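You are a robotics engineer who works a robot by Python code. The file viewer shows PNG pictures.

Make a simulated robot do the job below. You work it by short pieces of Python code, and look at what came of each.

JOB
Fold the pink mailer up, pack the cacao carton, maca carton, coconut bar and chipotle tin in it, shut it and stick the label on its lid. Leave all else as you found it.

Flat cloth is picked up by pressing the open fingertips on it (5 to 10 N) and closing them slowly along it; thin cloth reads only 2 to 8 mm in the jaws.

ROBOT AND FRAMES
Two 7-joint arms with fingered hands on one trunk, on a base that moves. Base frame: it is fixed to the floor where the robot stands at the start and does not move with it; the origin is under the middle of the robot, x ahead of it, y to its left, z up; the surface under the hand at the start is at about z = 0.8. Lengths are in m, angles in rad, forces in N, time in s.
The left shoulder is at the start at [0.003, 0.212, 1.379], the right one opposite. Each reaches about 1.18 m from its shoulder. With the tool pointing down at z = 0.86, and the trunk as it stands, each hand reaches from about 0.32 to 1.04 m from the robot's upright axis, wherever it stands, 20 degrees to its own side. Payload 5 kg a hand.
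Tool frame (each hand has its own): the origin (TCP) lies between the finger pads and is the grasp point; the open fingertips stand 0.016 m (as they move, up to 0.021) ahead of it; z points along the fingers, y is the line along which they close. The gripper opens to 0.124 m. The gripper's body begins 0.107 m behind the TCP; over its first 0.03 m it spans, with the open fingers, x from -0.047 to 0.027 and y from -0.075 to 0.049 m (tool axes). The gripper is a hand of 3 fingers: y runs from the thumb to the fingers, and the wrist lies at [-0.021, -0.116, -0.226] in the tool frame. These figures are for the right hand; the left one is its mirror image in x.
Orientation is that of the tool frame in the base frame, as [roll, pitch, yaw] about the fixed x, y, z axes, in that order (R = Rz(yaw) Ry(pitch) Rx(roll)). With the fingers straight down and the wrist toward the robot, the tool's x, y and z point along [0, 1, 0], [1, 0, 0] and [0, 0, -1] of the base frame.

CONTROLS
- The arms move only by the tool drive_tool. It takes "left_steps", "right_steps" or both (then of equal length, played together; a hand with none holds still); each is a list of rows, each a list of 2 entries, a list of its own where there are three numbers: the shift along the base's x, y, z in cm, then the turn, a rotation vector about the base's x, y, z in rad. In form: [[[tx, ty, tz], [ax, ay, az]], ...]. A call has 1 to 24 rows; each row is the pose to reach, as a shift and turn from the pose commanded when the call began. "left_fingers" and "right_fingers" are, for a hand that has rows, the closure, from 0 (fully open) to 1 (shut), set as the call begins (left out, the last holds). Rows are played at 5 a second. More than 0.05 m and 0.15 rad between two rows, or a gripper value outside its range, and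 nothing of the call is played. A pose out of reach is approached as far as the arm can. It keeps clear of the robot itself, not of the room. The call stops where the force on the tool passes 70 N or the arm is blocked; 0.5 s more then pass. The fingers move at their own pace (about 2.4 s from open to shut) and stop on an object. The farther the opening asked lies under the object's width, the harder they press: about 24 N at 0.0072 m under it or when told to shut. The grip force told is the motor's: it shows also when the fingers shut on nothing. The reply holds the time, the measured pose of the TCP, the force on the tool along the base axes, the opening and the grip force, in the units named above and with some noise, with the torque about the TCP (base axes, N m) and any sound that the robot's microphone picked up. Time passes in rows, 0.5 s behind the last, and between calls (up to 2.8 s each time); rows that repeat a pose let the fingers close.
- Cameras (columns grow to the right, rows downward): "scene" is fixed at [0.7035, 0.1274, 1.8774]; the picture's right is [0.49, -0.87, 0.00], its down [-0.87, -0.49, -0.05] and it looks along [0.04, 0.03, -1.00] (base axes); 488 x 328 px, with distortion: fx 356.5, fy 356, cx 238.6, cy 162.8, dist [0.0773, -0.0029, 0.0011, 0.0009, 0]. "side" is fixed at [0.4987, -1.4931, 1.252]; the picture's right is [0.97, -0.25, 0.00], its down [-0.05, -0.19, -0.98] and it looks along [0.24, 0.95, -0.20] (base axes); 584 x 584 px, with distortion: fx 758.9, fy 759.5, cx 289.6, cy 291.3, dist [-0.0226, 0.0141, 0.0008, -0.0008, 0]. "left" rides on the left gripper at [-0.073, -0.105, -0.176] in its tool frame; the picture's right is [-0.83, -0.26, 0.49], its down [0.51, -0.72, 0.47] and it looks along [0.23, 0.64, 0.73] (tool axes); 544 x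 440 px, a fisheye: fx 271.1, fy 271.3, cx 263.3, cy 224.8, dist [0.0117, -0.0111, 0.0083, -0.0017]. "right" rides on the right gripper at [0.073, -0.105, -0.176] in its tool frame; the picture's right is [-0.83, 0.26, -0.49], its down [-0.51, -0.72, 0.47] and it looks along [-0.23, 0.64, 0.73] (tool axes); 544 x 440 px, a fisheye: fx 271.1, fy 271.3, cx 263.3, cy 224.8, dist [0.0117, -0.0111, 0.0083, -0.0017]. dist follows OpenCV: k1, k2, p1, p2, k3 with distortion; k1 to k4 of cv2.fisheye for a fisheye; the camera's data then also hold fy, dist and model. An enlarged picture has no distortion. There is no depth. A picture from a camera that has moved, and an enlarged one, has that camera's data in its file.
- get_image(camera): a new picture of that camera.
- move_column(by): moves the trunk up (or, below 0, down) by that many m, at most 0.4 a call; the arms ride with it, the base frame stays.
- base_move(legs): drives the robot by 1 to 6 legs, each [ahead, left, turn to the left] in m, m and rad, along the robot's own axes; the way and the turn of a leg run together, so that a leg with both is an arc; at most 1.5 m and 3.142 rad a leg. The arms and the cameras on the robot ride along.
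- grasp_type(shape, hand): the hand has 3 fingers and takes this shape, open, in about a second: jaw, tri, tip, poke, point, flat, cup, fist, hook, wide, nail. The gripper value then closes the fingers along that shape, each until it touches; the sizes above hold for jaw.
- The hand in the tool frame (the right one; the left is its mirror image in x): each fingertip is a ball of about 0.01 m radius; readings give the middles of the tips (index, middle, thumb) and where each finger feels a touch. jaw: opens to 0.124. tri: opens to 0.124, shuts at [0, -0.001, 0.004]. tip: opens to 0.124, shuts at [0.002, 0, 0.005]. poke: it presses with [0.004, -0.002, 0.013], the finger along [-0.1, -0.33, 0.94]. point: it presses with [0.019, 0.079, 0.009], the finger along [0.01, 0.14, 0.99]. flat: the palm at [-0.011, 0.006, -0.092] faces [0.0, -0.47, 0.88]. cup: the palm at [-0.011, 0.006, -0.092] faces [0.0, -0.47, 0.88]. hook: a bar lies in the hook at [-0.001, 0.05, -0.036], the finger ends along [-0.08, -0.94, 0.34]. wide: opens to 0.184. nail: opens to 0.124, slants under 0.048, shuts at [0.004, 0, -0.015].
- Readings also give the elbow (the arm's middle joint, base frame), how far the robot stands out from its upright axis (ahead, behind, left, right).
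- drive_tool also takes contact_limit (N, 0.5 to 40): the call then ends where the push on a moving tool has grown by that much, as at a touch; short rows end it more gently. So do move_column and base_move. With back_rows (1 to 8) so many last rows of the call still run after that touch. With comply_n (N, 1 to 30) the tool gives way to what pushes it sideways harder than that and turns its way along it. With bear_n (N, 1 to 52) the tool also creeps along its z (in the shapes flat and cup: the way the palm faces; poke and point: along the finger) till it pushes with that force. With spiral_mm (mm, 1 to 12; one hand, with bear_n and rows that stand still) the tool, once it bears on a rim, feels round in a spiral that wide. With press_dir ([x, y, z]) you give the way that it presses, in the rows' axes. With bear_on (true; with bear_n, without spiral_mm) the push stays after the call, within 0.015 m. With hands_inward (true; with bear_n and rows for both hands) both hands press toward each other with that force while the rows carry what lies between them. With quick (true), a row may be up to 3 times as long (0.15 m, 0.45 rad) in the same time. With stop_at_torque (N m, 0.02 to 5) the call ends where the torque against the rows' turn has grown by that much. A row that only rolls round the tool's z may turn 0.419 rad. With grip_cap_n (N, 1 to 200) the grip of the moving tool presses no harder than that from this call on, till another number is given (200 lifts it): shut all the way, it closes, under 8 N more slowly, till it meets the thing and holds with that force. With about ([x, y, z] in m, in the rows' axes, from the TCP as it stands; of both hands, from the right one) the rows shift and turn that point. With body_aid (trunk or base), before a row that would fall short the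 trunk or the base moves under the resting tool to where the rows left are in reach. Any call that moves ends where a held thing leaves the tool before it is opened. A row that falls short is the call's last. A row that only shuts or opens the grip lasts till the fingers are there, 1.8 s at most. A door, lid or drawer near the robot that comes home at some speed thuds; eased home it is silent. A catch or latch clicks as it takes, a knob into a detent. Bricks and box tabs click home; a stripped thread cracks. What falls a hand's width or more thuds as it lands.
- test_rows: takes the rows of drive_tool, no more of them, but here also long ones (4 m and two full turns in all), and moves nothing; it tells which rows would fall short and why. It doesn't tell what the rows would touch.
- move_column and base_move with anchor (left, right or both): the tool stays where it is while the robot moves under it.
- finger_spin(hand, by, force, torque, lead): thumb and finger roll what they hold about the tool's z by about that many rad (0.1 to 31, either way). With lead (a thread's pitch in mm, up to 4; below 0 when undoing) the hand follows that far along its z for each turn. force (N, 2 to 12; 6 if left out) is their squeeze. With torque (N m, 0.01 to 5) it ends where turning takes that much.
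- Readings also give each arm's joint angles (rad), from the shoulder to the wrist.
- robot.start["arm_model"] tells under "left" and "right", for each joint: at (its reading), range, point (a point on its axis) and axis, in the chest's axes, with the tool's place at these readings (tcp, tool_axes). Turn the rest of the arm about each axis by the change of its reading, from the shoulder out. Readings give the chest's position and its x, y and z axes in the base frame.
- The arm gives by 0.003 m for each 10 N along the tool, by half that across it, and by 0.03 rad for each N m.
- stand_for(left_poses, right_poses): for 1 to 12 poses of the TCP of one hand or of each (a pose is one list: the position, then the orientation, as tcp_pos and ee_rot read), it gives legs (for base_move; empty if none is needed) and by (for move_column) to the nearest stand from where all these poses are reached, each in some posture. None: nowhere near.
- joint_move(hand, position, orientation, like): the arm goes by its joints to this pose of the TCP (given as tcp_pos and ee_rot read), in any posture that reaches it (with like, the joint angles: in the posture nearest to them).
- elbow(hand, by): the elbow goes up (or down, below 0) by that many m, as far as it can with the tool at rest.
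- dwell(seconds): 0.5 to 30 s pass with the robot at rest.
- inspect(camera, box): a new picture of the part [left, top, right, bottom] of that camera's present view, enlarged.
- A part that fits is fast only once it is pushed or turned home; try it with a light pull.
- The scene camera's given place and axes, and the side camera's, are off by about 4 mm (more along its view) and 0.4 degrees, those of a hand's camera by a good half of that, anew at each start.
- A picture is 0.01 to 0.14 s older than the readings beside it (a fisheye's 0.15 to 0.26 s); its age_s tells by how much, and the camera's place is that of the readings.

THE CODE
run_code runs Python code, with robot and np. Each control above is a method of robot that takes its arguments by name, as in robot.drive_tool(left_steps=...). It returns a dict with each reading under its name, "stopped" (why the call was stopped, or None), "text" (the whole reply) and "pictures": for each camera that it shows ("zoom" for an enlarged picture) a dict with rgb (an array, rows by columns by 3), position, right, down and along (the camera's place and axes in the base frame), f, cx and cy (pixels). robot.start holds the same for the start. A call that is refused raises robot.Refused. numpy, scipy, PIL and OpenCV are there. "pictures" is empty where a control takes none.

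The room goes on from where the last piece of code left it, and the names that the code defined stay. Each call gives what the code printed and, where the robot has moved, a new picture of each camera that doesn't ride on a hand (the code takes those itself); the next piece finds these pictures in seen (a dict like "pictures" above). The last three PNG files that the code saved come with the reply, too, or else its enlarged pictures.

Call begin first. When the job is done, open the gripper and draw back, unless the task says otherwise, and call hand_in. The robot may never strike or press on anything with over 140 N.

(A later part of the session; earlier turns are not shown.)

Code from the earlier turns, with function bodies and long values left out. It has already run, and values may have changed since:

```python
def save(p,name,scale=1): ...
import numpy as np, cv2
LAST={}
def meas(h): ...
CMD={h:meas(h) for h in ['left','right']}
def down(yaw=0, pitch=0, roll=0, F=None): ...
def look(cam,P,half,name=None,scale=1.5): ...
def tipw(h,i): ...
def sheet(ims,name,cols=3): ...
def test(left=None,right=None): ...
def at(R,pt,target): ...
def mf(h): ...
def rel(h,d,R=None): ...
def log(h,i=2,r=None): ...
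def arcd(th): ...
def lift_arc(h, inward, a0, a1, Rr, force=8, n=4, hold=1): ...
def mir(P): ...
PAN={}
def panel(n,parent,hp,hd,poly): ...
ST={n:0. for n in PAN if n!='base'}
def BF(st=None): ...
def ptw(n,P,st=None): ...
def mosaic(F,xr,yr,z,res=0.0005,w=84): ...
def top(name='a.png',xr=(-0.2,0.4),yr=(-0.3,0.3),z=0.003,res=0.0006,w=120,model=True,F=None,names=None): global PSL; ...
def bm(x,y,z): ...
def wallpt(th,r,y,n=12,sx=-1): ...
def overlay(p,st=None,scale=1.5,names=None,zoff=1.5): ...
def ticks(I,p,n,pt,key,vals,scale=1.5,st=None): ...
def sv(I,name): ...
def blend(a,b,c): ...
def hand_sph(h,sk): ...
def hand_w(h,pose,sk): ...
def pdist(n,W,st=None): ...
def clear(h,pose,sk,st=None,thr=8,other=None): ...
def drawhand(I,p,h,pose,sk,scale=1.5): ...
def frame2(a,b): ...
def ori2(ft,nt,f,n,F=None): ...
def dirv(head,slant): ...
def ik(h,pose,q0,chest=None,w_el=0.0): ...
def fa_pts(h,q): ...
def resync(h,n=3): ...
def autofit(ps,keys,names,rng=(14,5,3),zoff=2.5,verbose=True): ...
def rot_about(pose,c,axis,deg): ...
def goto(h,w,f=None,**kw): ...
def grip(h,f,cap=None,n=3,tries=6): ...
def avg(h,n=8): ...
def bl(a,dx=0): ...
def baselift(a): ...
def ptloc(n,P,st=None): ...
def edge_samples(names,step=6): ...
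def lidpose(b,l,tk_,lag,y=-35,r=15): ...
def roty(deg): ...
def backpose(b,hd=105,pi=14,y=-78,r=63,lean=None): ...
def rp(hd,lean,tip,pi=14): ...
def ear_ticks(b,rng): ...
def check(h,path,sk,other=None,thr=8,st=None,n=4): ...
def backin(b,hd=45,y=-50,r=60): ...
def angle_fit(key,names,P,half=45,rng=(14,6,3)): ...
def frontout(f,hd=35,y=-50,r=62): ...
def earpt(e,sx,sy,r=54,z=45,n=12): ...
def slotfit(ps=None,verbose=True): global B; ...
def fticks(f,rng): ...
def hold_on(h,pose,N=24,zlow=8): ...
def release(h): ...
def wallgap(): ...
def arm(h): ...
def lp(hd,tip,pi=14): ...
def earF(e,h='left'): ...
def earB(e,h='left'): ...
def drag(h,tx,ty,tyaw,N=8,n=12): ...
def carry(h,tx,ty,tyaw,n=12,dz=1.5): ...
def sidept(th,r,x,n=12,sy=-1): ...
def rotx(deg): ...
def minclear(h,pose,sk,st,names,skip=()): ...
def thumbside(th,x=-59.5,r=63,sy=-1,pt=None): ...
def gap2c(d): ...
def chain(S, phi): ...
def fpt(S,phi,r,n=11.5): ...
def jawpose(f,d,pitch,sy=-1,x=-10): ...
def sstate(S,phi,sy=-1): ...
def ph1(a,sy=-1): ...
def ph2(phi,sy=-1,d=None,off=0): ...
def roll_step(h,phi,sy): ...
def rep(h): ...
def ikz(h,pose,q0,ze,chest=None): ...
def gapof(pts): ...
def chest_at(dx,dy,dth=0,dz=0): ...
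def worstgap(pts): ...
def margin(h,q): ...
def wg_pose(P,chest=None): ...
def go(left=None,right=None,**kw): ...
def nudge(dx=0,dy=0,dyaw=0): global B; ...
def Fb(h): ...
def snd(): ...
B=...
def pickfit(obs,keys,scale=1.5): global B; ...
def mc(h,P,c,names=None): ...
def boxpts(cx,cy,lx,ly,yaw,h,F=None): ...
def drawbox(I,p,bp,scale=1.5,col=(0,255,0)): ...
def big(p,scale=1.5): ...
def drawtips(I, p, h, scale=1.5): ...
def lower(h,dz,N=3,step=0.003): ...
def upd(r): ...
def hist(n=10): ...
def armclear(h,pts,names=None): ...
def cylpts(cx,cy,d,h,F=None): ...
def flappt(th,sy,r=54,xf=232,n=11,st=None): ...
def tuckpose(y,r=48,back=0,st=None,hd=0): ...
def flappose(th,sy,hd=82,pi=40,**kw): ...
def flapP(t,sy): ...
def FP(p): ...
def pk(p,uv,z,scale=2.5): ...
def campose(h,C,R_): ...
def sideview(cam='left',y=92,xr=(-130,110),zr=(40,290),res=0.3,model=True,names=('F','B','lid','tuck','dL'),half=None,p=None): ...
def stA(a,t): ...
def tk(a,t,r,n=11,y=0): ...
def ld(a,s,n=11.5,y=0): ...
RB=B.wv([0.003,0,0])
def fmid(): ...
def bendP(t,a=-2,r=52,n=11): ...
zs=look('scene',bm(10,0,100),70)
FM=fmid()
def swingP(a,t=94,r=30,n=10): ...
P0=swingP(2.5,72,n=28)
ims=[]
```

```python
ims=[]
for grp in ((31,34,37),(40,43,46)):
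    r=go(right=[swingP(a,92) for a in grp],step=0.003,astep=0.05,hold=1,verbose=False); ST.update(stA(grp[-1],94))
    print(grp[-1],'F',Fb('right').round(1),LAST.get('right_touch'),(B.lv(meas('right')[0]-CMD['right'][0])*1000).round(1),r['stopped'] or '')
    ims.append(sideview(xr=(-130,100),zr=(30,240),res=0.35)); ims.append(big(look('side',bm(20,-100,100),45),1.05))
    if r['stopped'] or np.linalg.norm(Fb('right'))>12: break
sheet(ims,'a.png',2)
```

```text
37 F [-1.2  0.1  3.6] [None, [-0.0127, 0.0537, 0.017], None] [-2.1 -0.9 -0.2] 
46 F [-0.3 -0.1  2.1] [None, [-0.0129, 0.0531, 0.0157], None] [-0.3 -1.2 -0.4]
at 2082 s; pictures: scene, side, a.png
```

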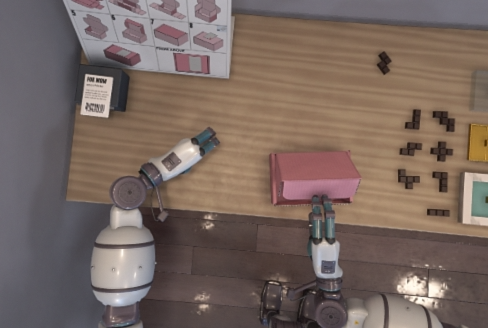

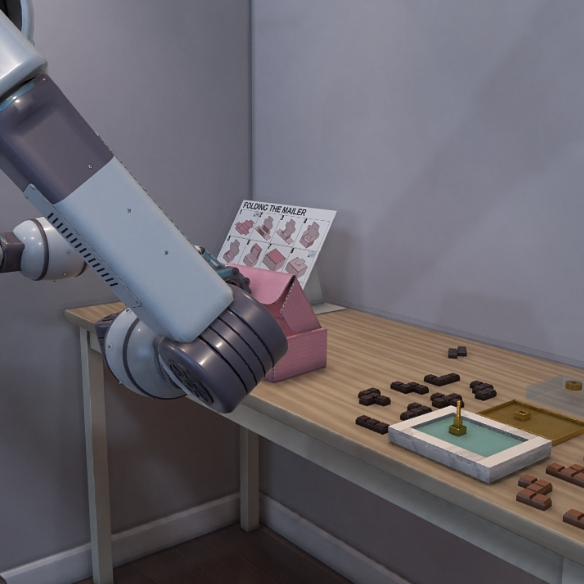

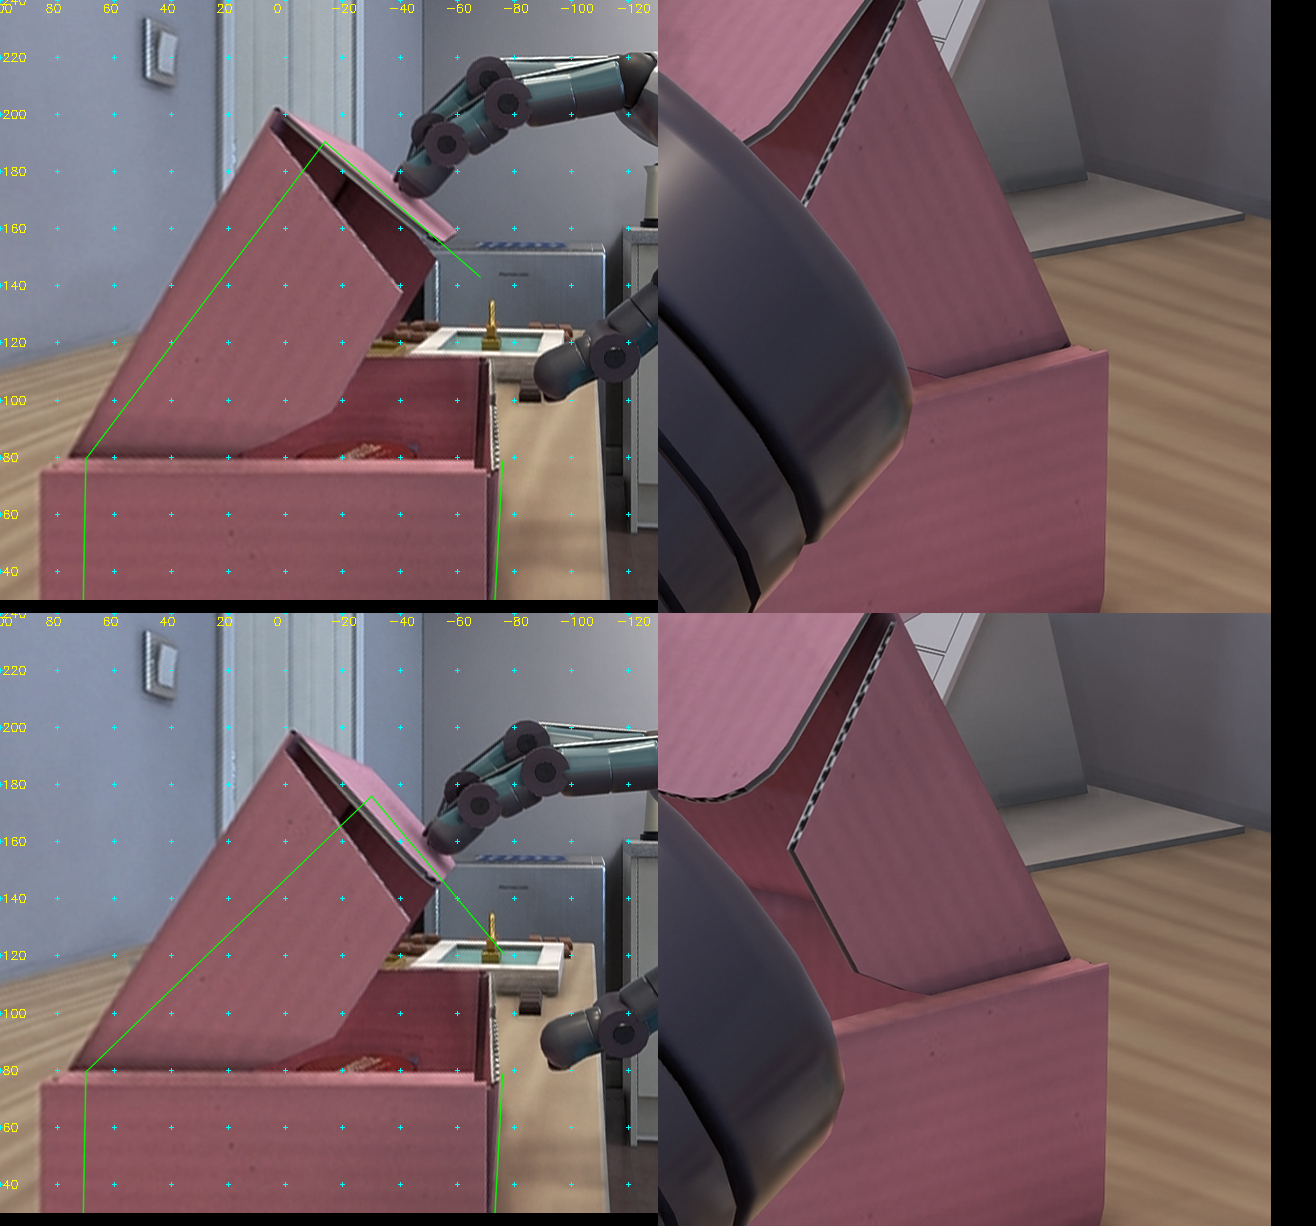

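```python
resync('right'); p0=CMD['right'][0]
go(right=[(p0+B.wv(np.array(d)/1000),None) for d in ((2,0,12),(3,0,30),(0,0,55),(-5,0,85))],step=0.005,verbose=False); print(Fb('right').round(1),LAST.get('right_touch'))
upd(robot.dwell(seconds=1.5)); ST.update(stA(18,75))
zs=look('scene',bm(10,0,100),70)
sheet([sideview(),overlay(zs,scale=1.8)],'a.png',2)
```

```text
[-0.2 -0.1  0.4] None
at 2090 s; pictures: scene, side, a.png
```

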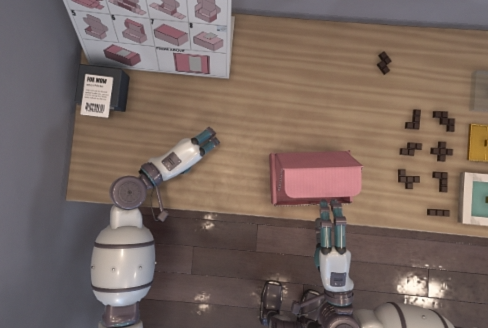

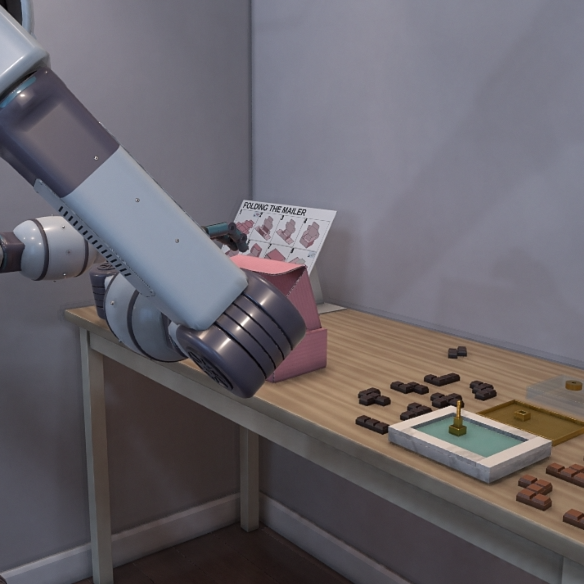

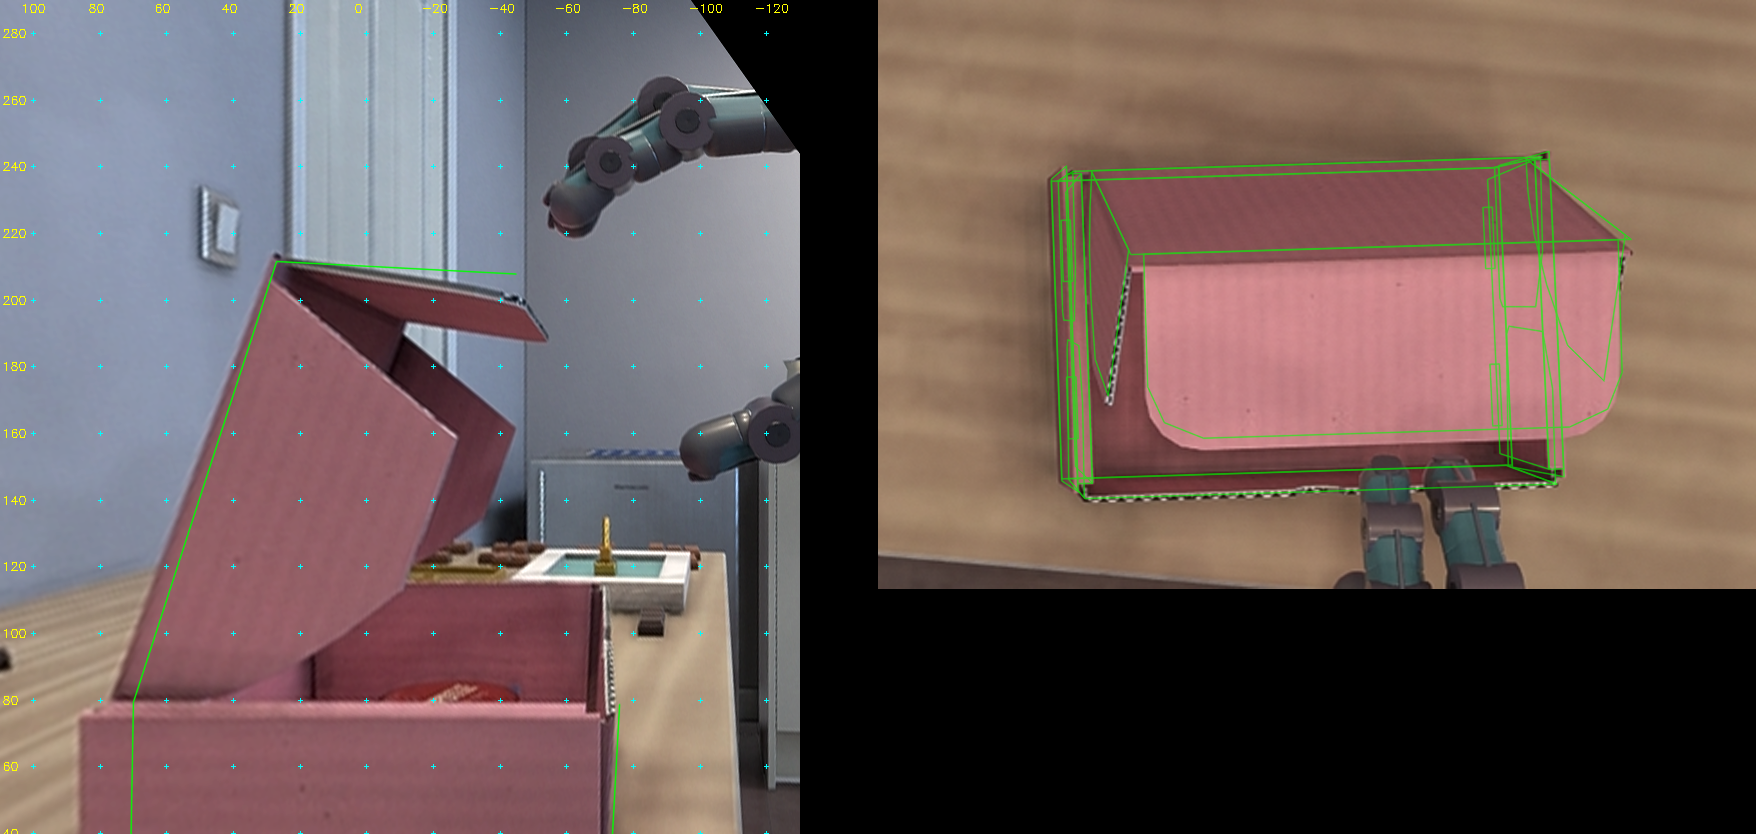

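```python
ST.update(stA(20,79)); resync('right')
go(right=[(bm(-80,0,215),down(0,35,F=B)),(bm(-50,0,250),down(0,10,F=B))],rf=0.0,step=0.015,verbose=False); grip('right',0.0); resync('right'); FM=fmid()
def pullP(a,s=45,n=11.5): return at(down(0,np.interp(a,[20,52],[0,4]),F=B),FM,ld(a,s,n)+RB)
P0=pullP(20,n=24); pathR=[(P0[0]+[0,0,0.075],P0[1]),P0]
check('right',pathR,'jaw0',thr=10)
for a in (20,35,50): print(a,clear('right',pullP(a),'jaw0',stA(a,79),thr=14))
goto('right',pathR,step=0.012)
ims=[]
for grp in ((20,23,26,29,32),(35,38,41),(44,47,50)):
    r=go(right=[pullP(a) for a in grp],step=0.0018,astep=0.05,hold=2,verbose=False); ST.update(stA(grp[-1],79))
    print(grp[-1],'F',Fb('right').round(1),LAST.get('right_touch'),(B.lv(meas('right')[0]-CMD['right'][0])*1000).round(1),r['stopped'] or '')
    ims.append(sideview(xr=(-130,100),zr=(0,240),res=0.42))
    if r['stopped'] or np.linalg.norm(Fb('right'))>8: break
sheet(ims,'a.png',3)
```

```text
right grip 0.1187 0.0 [[0.0085, 0.0723, 0.0036], [-0.0164, 0.0707, 0.0046], [0.0002, -0.0734, 0.0018]] None
clear: [[], []]
20 ['lid:i3 3', 'tuck:i2 5']
35 ['lid:i3 3']
50 ['lid:m3 2']
32 F [0.8 0.4 0.8] [[0.0075, 0.0546, 0.0098], None, None] [ 1.9 -0.3 -0.3] 
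41 F [0.8 0.2 1.8] [[0.0079, 0.0551, 0.0103], None, None] [ 1.3 -0.5  0.3] 
50 F [1.1 0.1 1.8] [[0.008, 0.0563, 0.0111], None, None] [ 1.9 -1.6  0.3]
at 2117 s; pictures: scene, side, a.png
```

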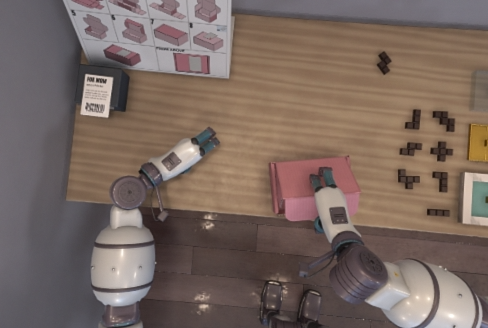

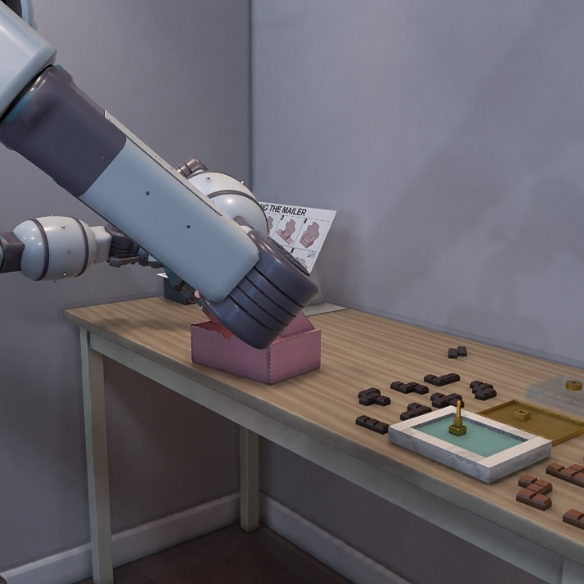

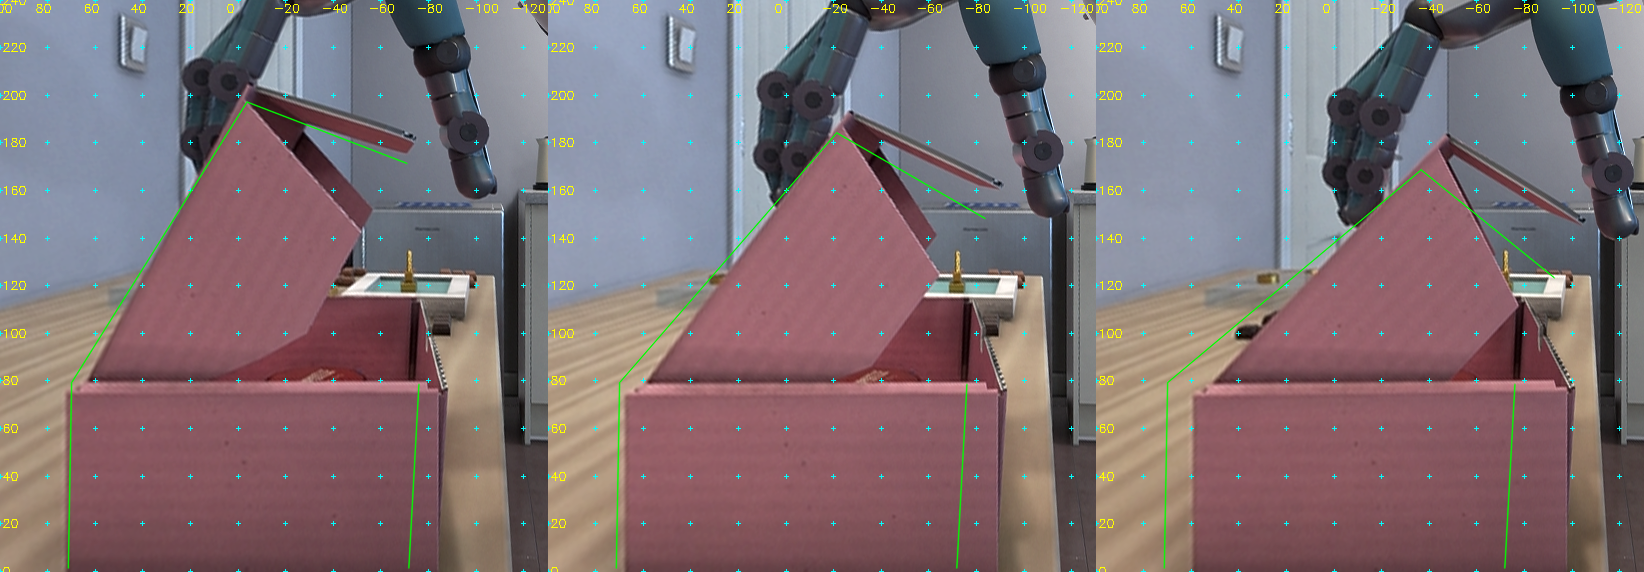

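```python
zs=look('scene',bm(-20,0,60),70); sv(big(zs,2.5),'a.png')
z3=look('side',bm(-20,0,80),85); sv(big(z3,1.8),'b.png')
```

```text
at 2120 s; pictures: a.png, b.png
```

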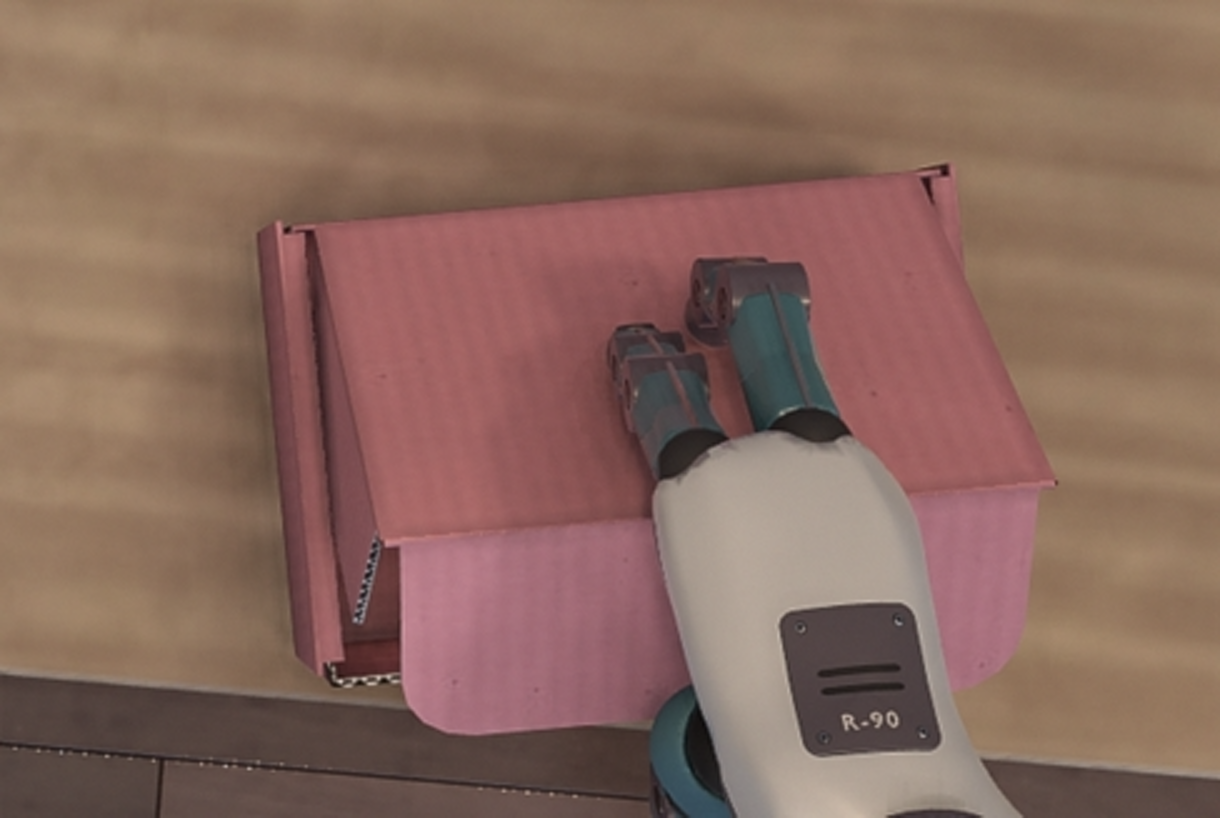

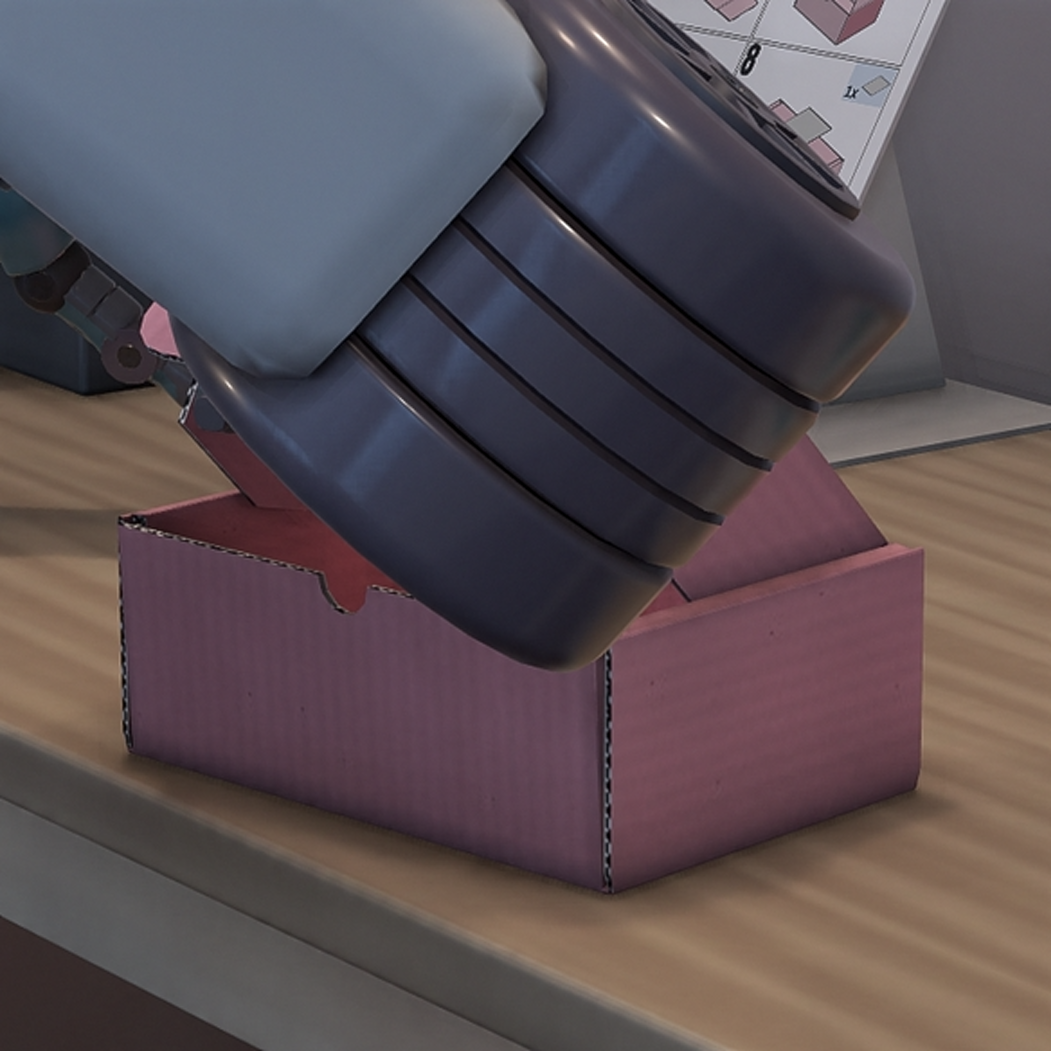

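```python
ST.update(stA(42,78),dL=88,dR=88)
pickfit([(zs,'F',(-149,105,1.5),(333,683)),(zs,'B',(149.5,105,1.5),(288,229)),(zs,'B',(149.5,-105,1.5),(944,168)),(zs,'lid',(289.5,97,1.5),(384,544)),(zs,'lid',(289.5,-97,1.5),(1054,484)),(zs,'SR',(72.5,-186.5,1.5),(952,166)),(zs,'base',(-72.5,109,1.5),(296,652)),(zs,'base',(72.5,109,1.5),(258,236)),(zs,'dL',(258,165.5,1.5),(359,622)),(zs,'tuck',(360.5,71,1.5),(470,734))],['x','y','yaw','F','B','lid','dL','tuck'],scale=2.5)
RB=B.wv([0.003,0,0]); A0=ST['B']+ST['lid']-90; print('a',A0)
upd(robot.dwell(seconds=0.5)); print(LAST['right_fingertips'],[(B.l(tipw('right',i))*1000).round(1) for i in range(3)],LAST.get('right_touch'))
L=ptloc('lid',np.array([[149.5,0],[288.5,0]])); print(L.round(1),ptloc('F',np.array([[-149,0]])).round(1))
sheet([sideview(xr=(-130,100),zr=(0,240),res=0.3),overlay(zs,scale=1.8)],'a.png',2)
```

```text
{'x': -78.8, 'y': -58.3, 'yaw': 18.5, 'F': 87.2, 'B': 90.4, 'lid': 43.7, 'dL': 88.9, 'tuck': 77.3} [-0.   0.   1.2 -0.7 -1.2  1.  -0.4 -0.   0.   0.4 -0.7 -0.5  0.1  0.9 -0.1 -0.4 -0.  -0.4  1.1 -0.3]
a 44.060135273572
[[0.008, 0.0596, 0.0056], [-0.0154, 0.0719, 0.0048], [0.0003, -0.0722, 0.0026]] [array([ 21.6,  10.5, 146.5]), array([ 32.5, -13.5, 148. ]), array([-110.4,   10.1,  141.2])] [[0.0077, 0.0538, 0.0116], None, None]
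[[ 70.9   0.   79.5]
 [-25.7   0.  179.4]] [[-75.3   0.   78.9]]
at 2124 s; pictures: scene, side, a.png
```

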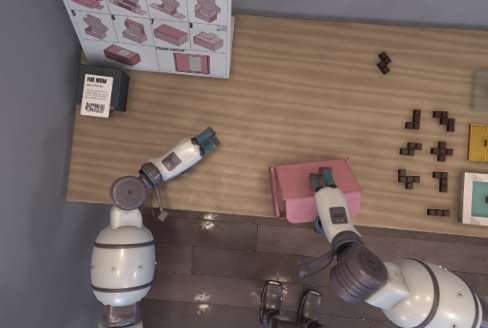

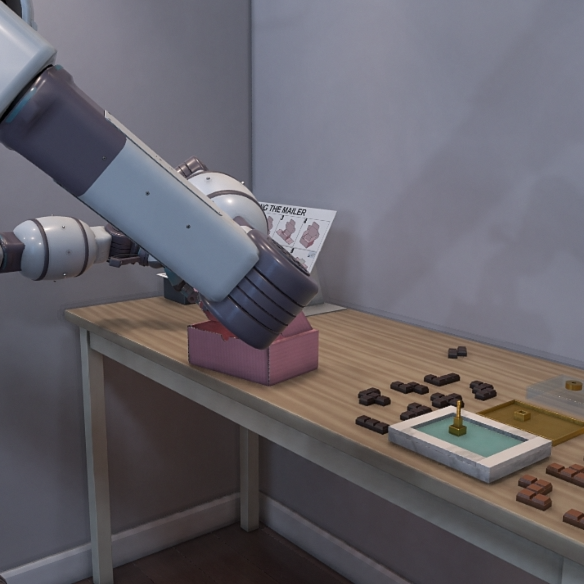

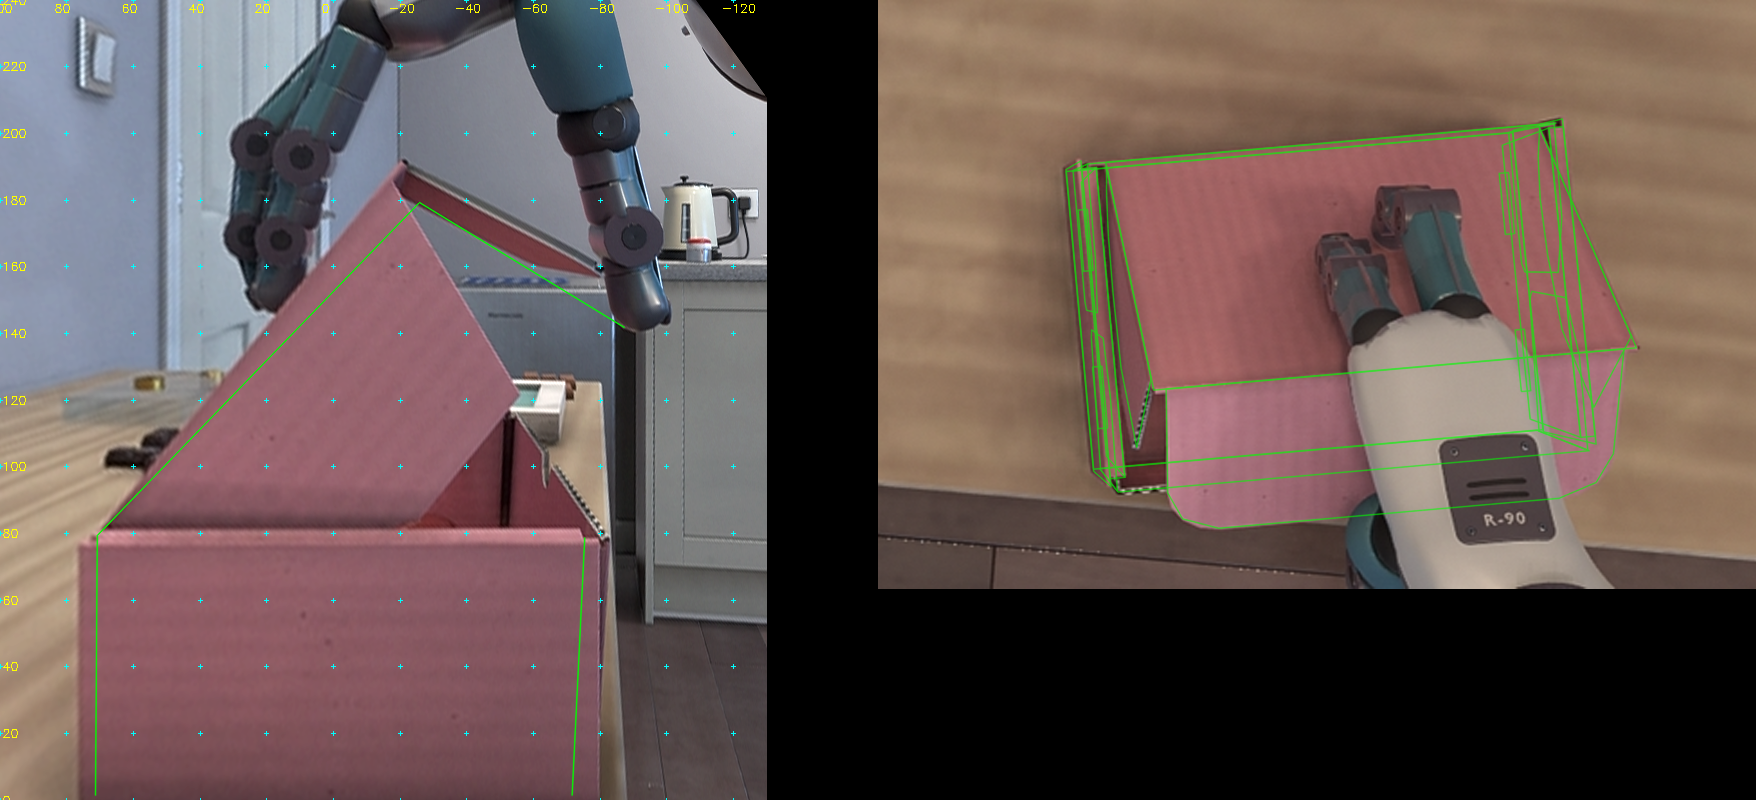

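```python
def jawF(F,d,pitch,y=-3): return at(down(0,pitch,F=B),[0,d/2000,0.0047],bm(F[0],y,F[1]))
resync('right',1)
test(right=[jawF((28,147),144,-18),jawF((28,147),93,-18)])
r=go(right=[jawF((29,147),144,-8),jawF((28,147),144,-17)],step=0.008,astep=0.07,verbose=False); print(r['stopped'],'short' in r['text'],LAST['right_joint angles'])
if not r['stopped'] and 'short' not in r['text']:
    for d in (126,110,95):
        r=go(right=jawF((27,147),d,-17),rf=gap2c(d),step=0.0045,hold=2,verbose=False)
        print(d,'F',Fb('right').round(1),[(B.l(tipw('right',i))*1000).round(1).tolist() for i in range(3)],LAST.get('right_touch'))
zs=look('scene',bm(-20,0,60),70)
sheet([sideview(xr=(-130,100),zr=(0,240),res=0.3),overlay(zs,scale=1.8)],'a.png',2)
```

```text
every row is in reach
right fingertips at the last pose, as now bent (base frame): [[0.824, -0.029, 0.939], [0.847, -0.042, 0.937], [0.726, -0.106, 0.986]]
None False [1.025, 0.164, -1.152, 1.719, 0.639, -1.691, 0.92]
126 F [ 0.1 -0.4 -0. ] [[26.6, 5.1, 146.5], [25.4, -17.2, 145.7], [-95.7, -1.8, 185.5]] None
110 F [ 0.4 -0.2  0.8] [[24.4, 6.5, 147.3], [27.1, -17.3, 147.1], [-75.6, -1.3, 179.2]] [[0.0084, 0.0472, 0.0119], None, [0.0001, -0.0459, 0.0113]]
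95 F [-0.5  0.5  1.3] [[25.1, 6.3, 146.6], [27.1, -18.4, 145.6], [-64.5, -2.2, 173.9]] [[0.0083, 0.0416, 0.0102], [-0.0157, 0.0425, 0.0114], [-0.0001, -0.0398, 0.0096]]
at 2134 s; pictures: scene, side, a.png
```

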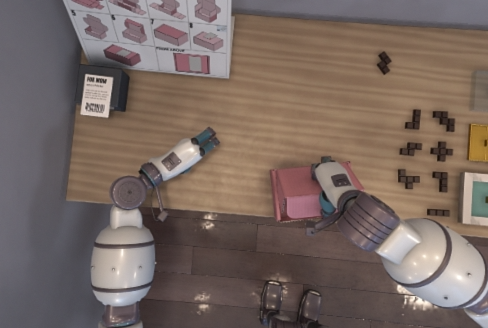

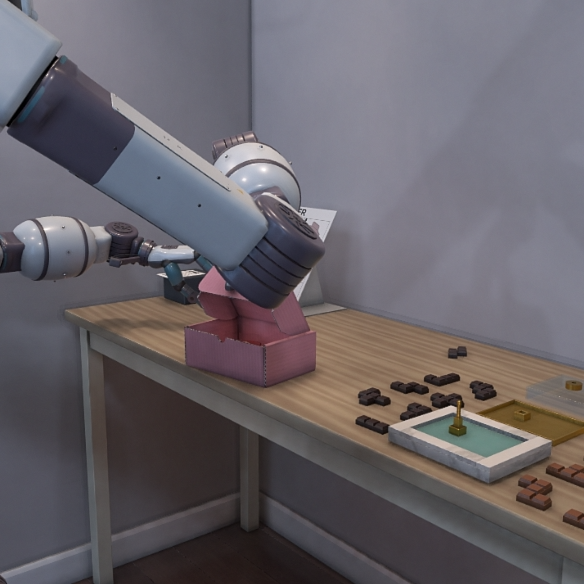

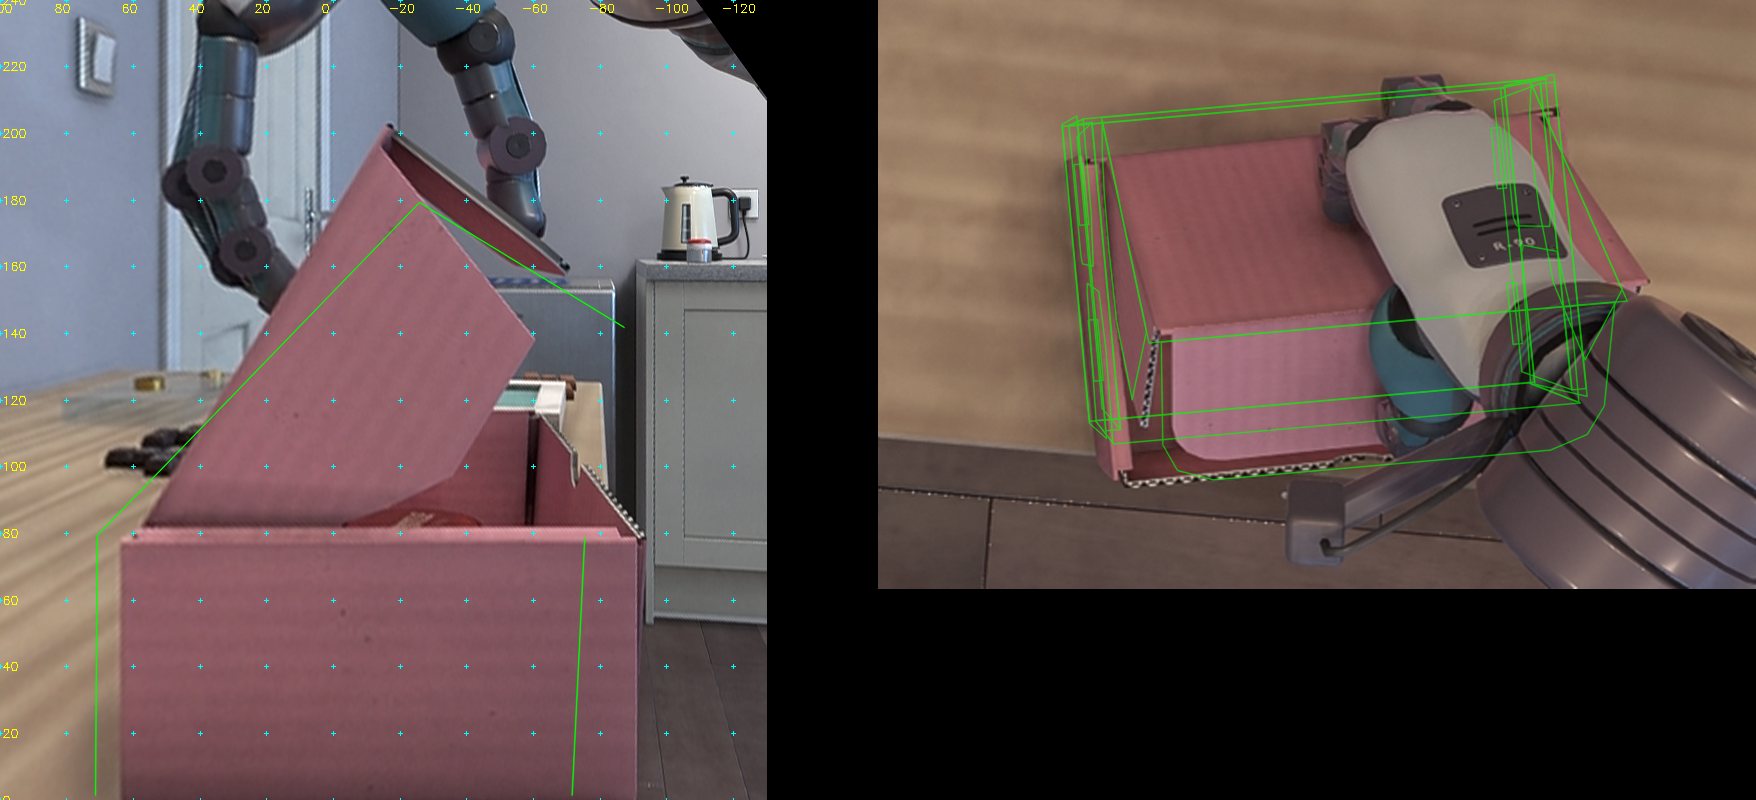

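```python
import inspect as _i
nudge(-18,-2,0); ST.update(lid=32,tuck=97)
ps=look('scene',bm(0,0,80),55); pd=look('side',bm(0,-50,110),110)
I3=sideview()
from PIL import Image
save(ps,'a.png',1.5); save(pd,'b.png',1.5); Image.fromarray(I3).save('c.png')
rep('right')
```

```text
0.0774 5.0 F [-0.5  0.5  1.3] T [-0.01 -0.05  0.  ] [[43.1, 8.3, 146.6], [-46.5, -0.2, 173.9]]
at 2134 s; pictures: a.png, b.png, c.png
```

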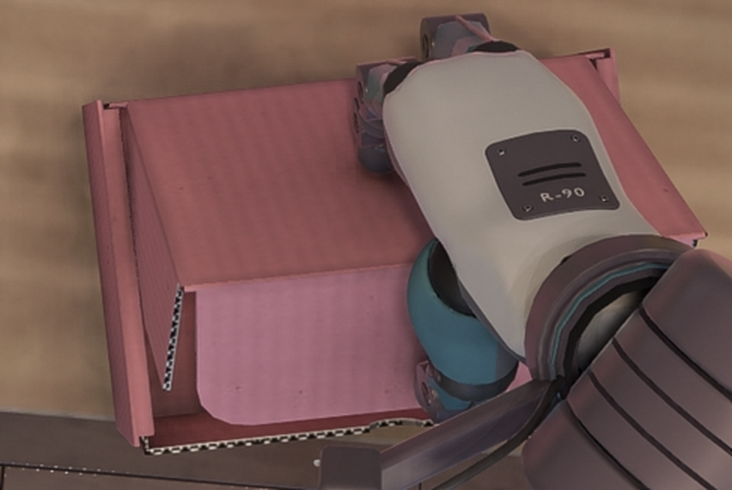

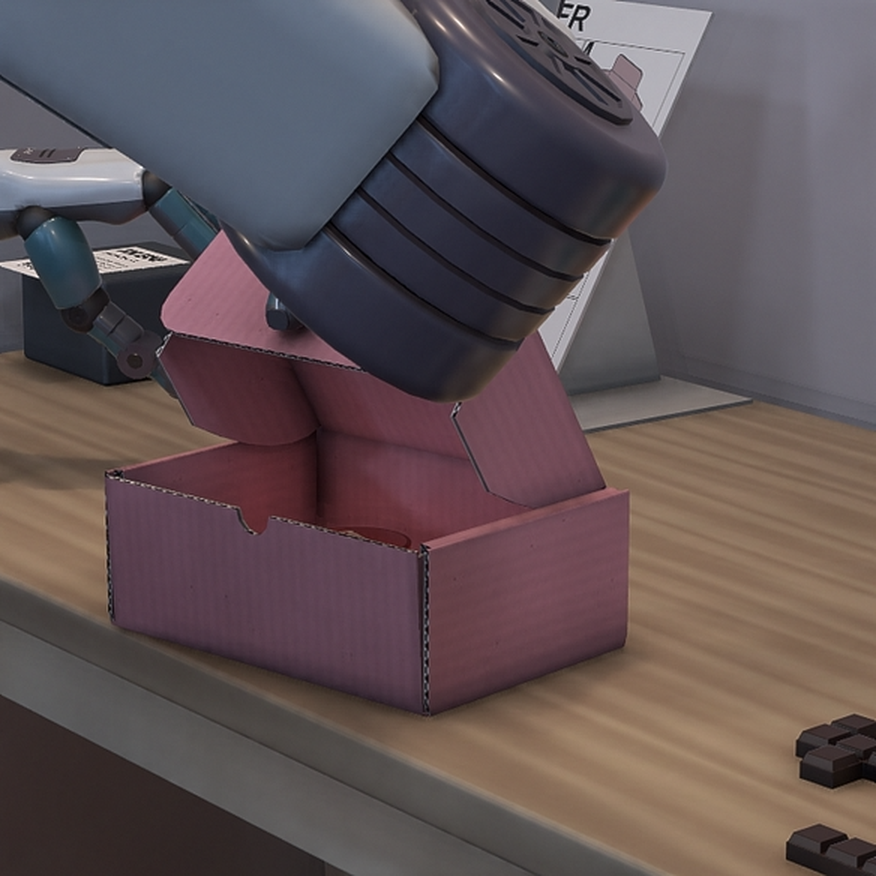

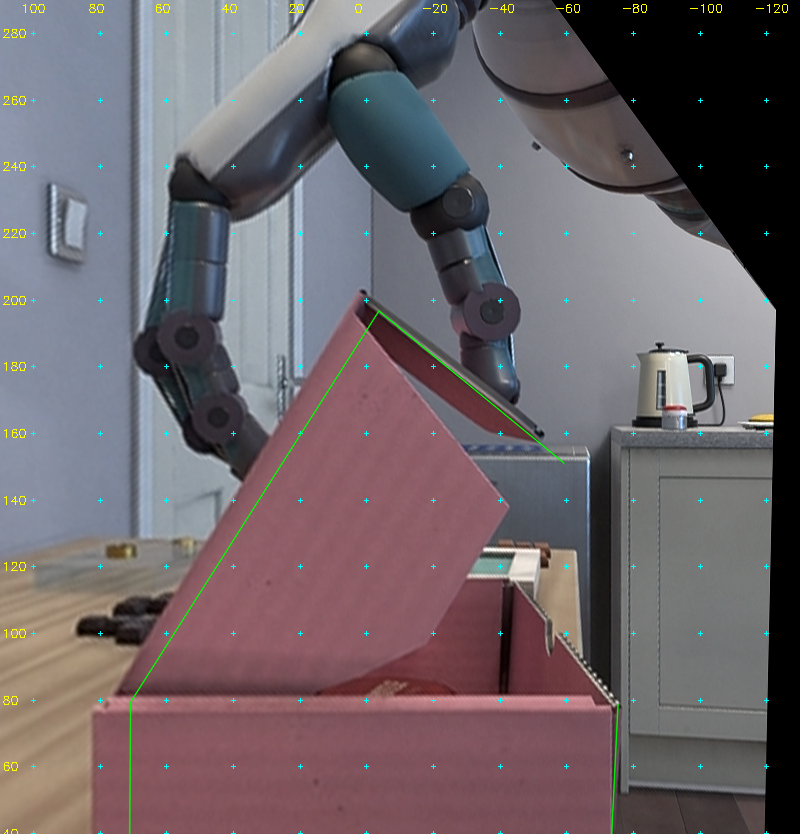

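```python
nm=['base','F','SL','SR','lid','tuck']
sv(overlay(ps,names=nm),'a.png'); sv(overlay(pd,names=nm),'b.png')
print(PAN['F'],PAN['SL'],PAN['SR'],PAN['tuck'])
```

```text
{'parent': 'base', 'hp': (-71.5, 0), 'hd': (-1, 0), 'poly': [(-71.5, -105), (-149, -105), (-149, 105), (-71.5, 105)]} {'parent': 'base', 'hp': (0, 108), 'hd': (0, 1), 'poly': [(-72.5, 108), (-72.5, 186.5), (72.5, 186.5), (72.5, 108)]} {'parent': 'base', 'hp': (0, -108), 'hd': (0, -1), 'poly': [(-72.5, -108), (-72.5, -186.5), (72.5, -186.5), (72.5, -108)]} {'parent': 'lid', 'hp': (288.5, 0), 'hd': (1, 0), 'poly': [(288.5, -92), (340, -92), (354, -86), (360.5, -71), (360.5, 71), (354, 86), (340, 92), (288.5, 92)]}
at 2134 s; pictures: a.png, b.png
```

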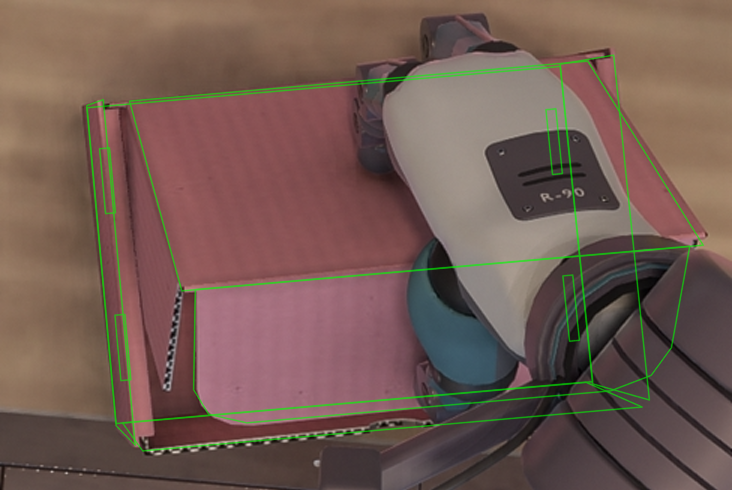

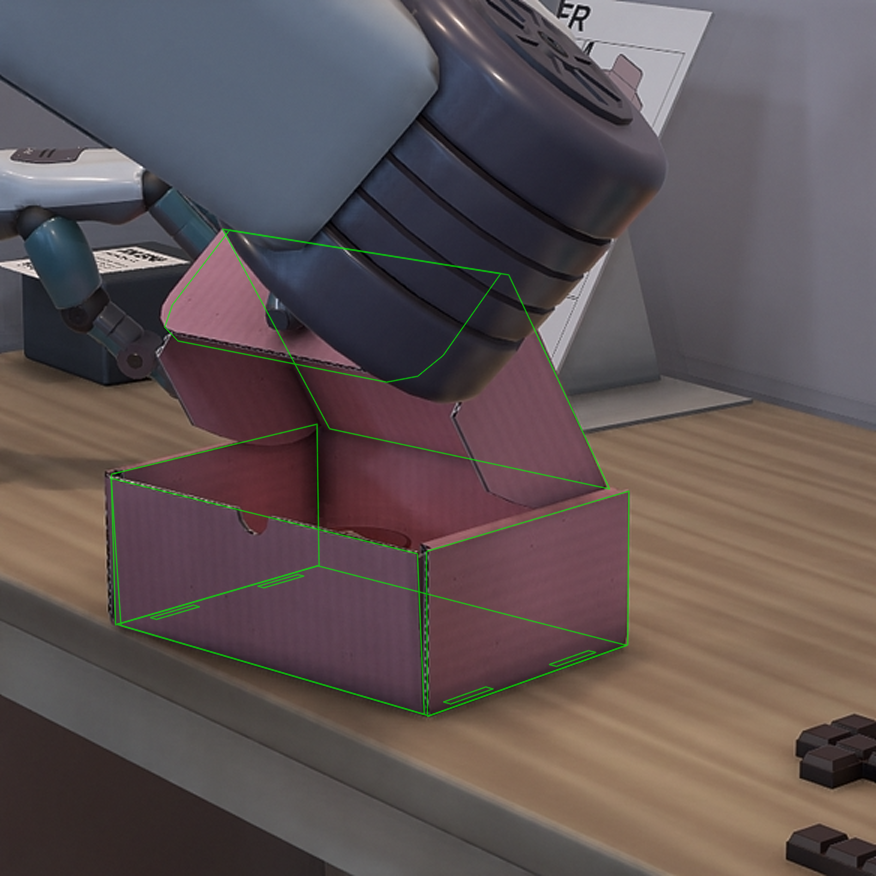

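```python
def lp(a,t,s,r,off=(3,0),y=-1):
    F=B.l(ld(a,s,11))*1000; T=B.l(tk(a,t,r,11))*1000
    F=F[[0,2]]+off; T=T[[0,2]]+off; v=F-T; d=np.linalg.norm(v); pitch=np.degrees(np.arctan2(v[1],v[0]))
    return F,T,d,pitch
for q in [(32,97,66,51),(40,98,64,47),(47,101,62,44),(53,105,60,42),(60,106,60,42),(68,106,60,42)]:
    F,T,d,p=lp(*q); print(q,F.round(1),T.round(1),round(d,1),round(p,1))
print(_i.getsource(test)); print(B.l(CMD['right'][0])*1000, LAST['right_fingertips'], LAST.get('right_touch'))
W=[jawF(*[lp(*q)[i] for i in (0,2,3)],y=-1) for q in [(40,98,64,47),(47,101,62,44),(53,105,60,42),(60,106,60,42),(68,106,60,42)]]
test('right',W)
```

```text
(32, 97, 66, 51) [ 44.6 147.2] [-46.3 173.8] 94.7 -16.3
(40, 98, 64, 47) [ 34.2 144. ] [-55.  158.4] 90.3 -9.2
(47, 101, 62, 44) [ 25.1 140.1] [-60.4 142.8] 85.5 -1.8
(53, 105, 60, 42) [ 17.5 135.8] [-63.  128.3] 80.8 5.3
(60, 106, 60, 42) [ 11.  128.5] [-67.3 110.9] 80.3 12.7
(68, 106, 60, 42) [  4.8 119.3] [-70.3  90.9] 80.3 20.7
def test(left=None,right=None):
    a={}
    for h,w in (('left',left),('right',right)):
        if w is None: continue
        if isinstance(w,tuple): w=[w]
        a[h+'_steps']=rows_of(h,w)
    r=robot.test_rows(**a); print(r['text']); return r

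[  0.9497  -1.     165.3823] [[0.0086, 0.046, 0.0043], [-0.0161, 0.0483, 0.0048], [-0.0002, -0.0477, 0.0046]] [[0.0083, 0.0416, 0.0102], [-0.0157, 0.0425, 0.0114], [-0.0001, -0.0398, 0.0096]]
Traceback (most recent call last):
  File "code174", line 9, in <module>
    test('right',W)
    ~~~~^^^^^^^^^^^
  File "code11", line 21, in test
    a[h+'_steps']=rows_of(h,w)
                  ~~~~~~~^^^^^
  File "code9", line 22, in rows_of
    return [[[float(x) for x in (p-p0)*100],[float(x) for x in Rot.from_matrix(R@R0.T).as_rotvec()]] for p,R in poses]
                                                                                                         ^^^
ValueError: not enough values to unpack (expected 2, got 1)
at 2134 s; pictures: none, as the robot has not moved
```

```python
test(right=W)
def lstep(q,**kw):
    F,T,d,p=lp(*q,**kw); r=go(right=jawF(F,d,p,y=-1),rf=gap2c(d),step=0.004,astep=0.03,hold=2,verbose=False); print(r['stopped']); rep('right'); ST.update(lid=q[0],tuck=q[1])
lstep((40,98,64,47))
sv(sideview(),'c.png'); ps=look('scene',bm(0,0,80),55); sv(overlay(ps,names=nm),'a.png')
```

```text
every row is in reach
right fingertips at the last pose, as now bent (base frame): [[0.785, -0.057, 0.92], [0.8, -0.075, 0.92], [0.716, -0.113, 0.888]]
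None
0.0683 1.5 F [1.  0.1 1.5] T [ 0.01 -0.07  0.04] [[32.7, 7.9, 143.0], [-52.6, 1.1, 158.7]]
at 2136 s; pictures: scene, side, c.png, a.png
```

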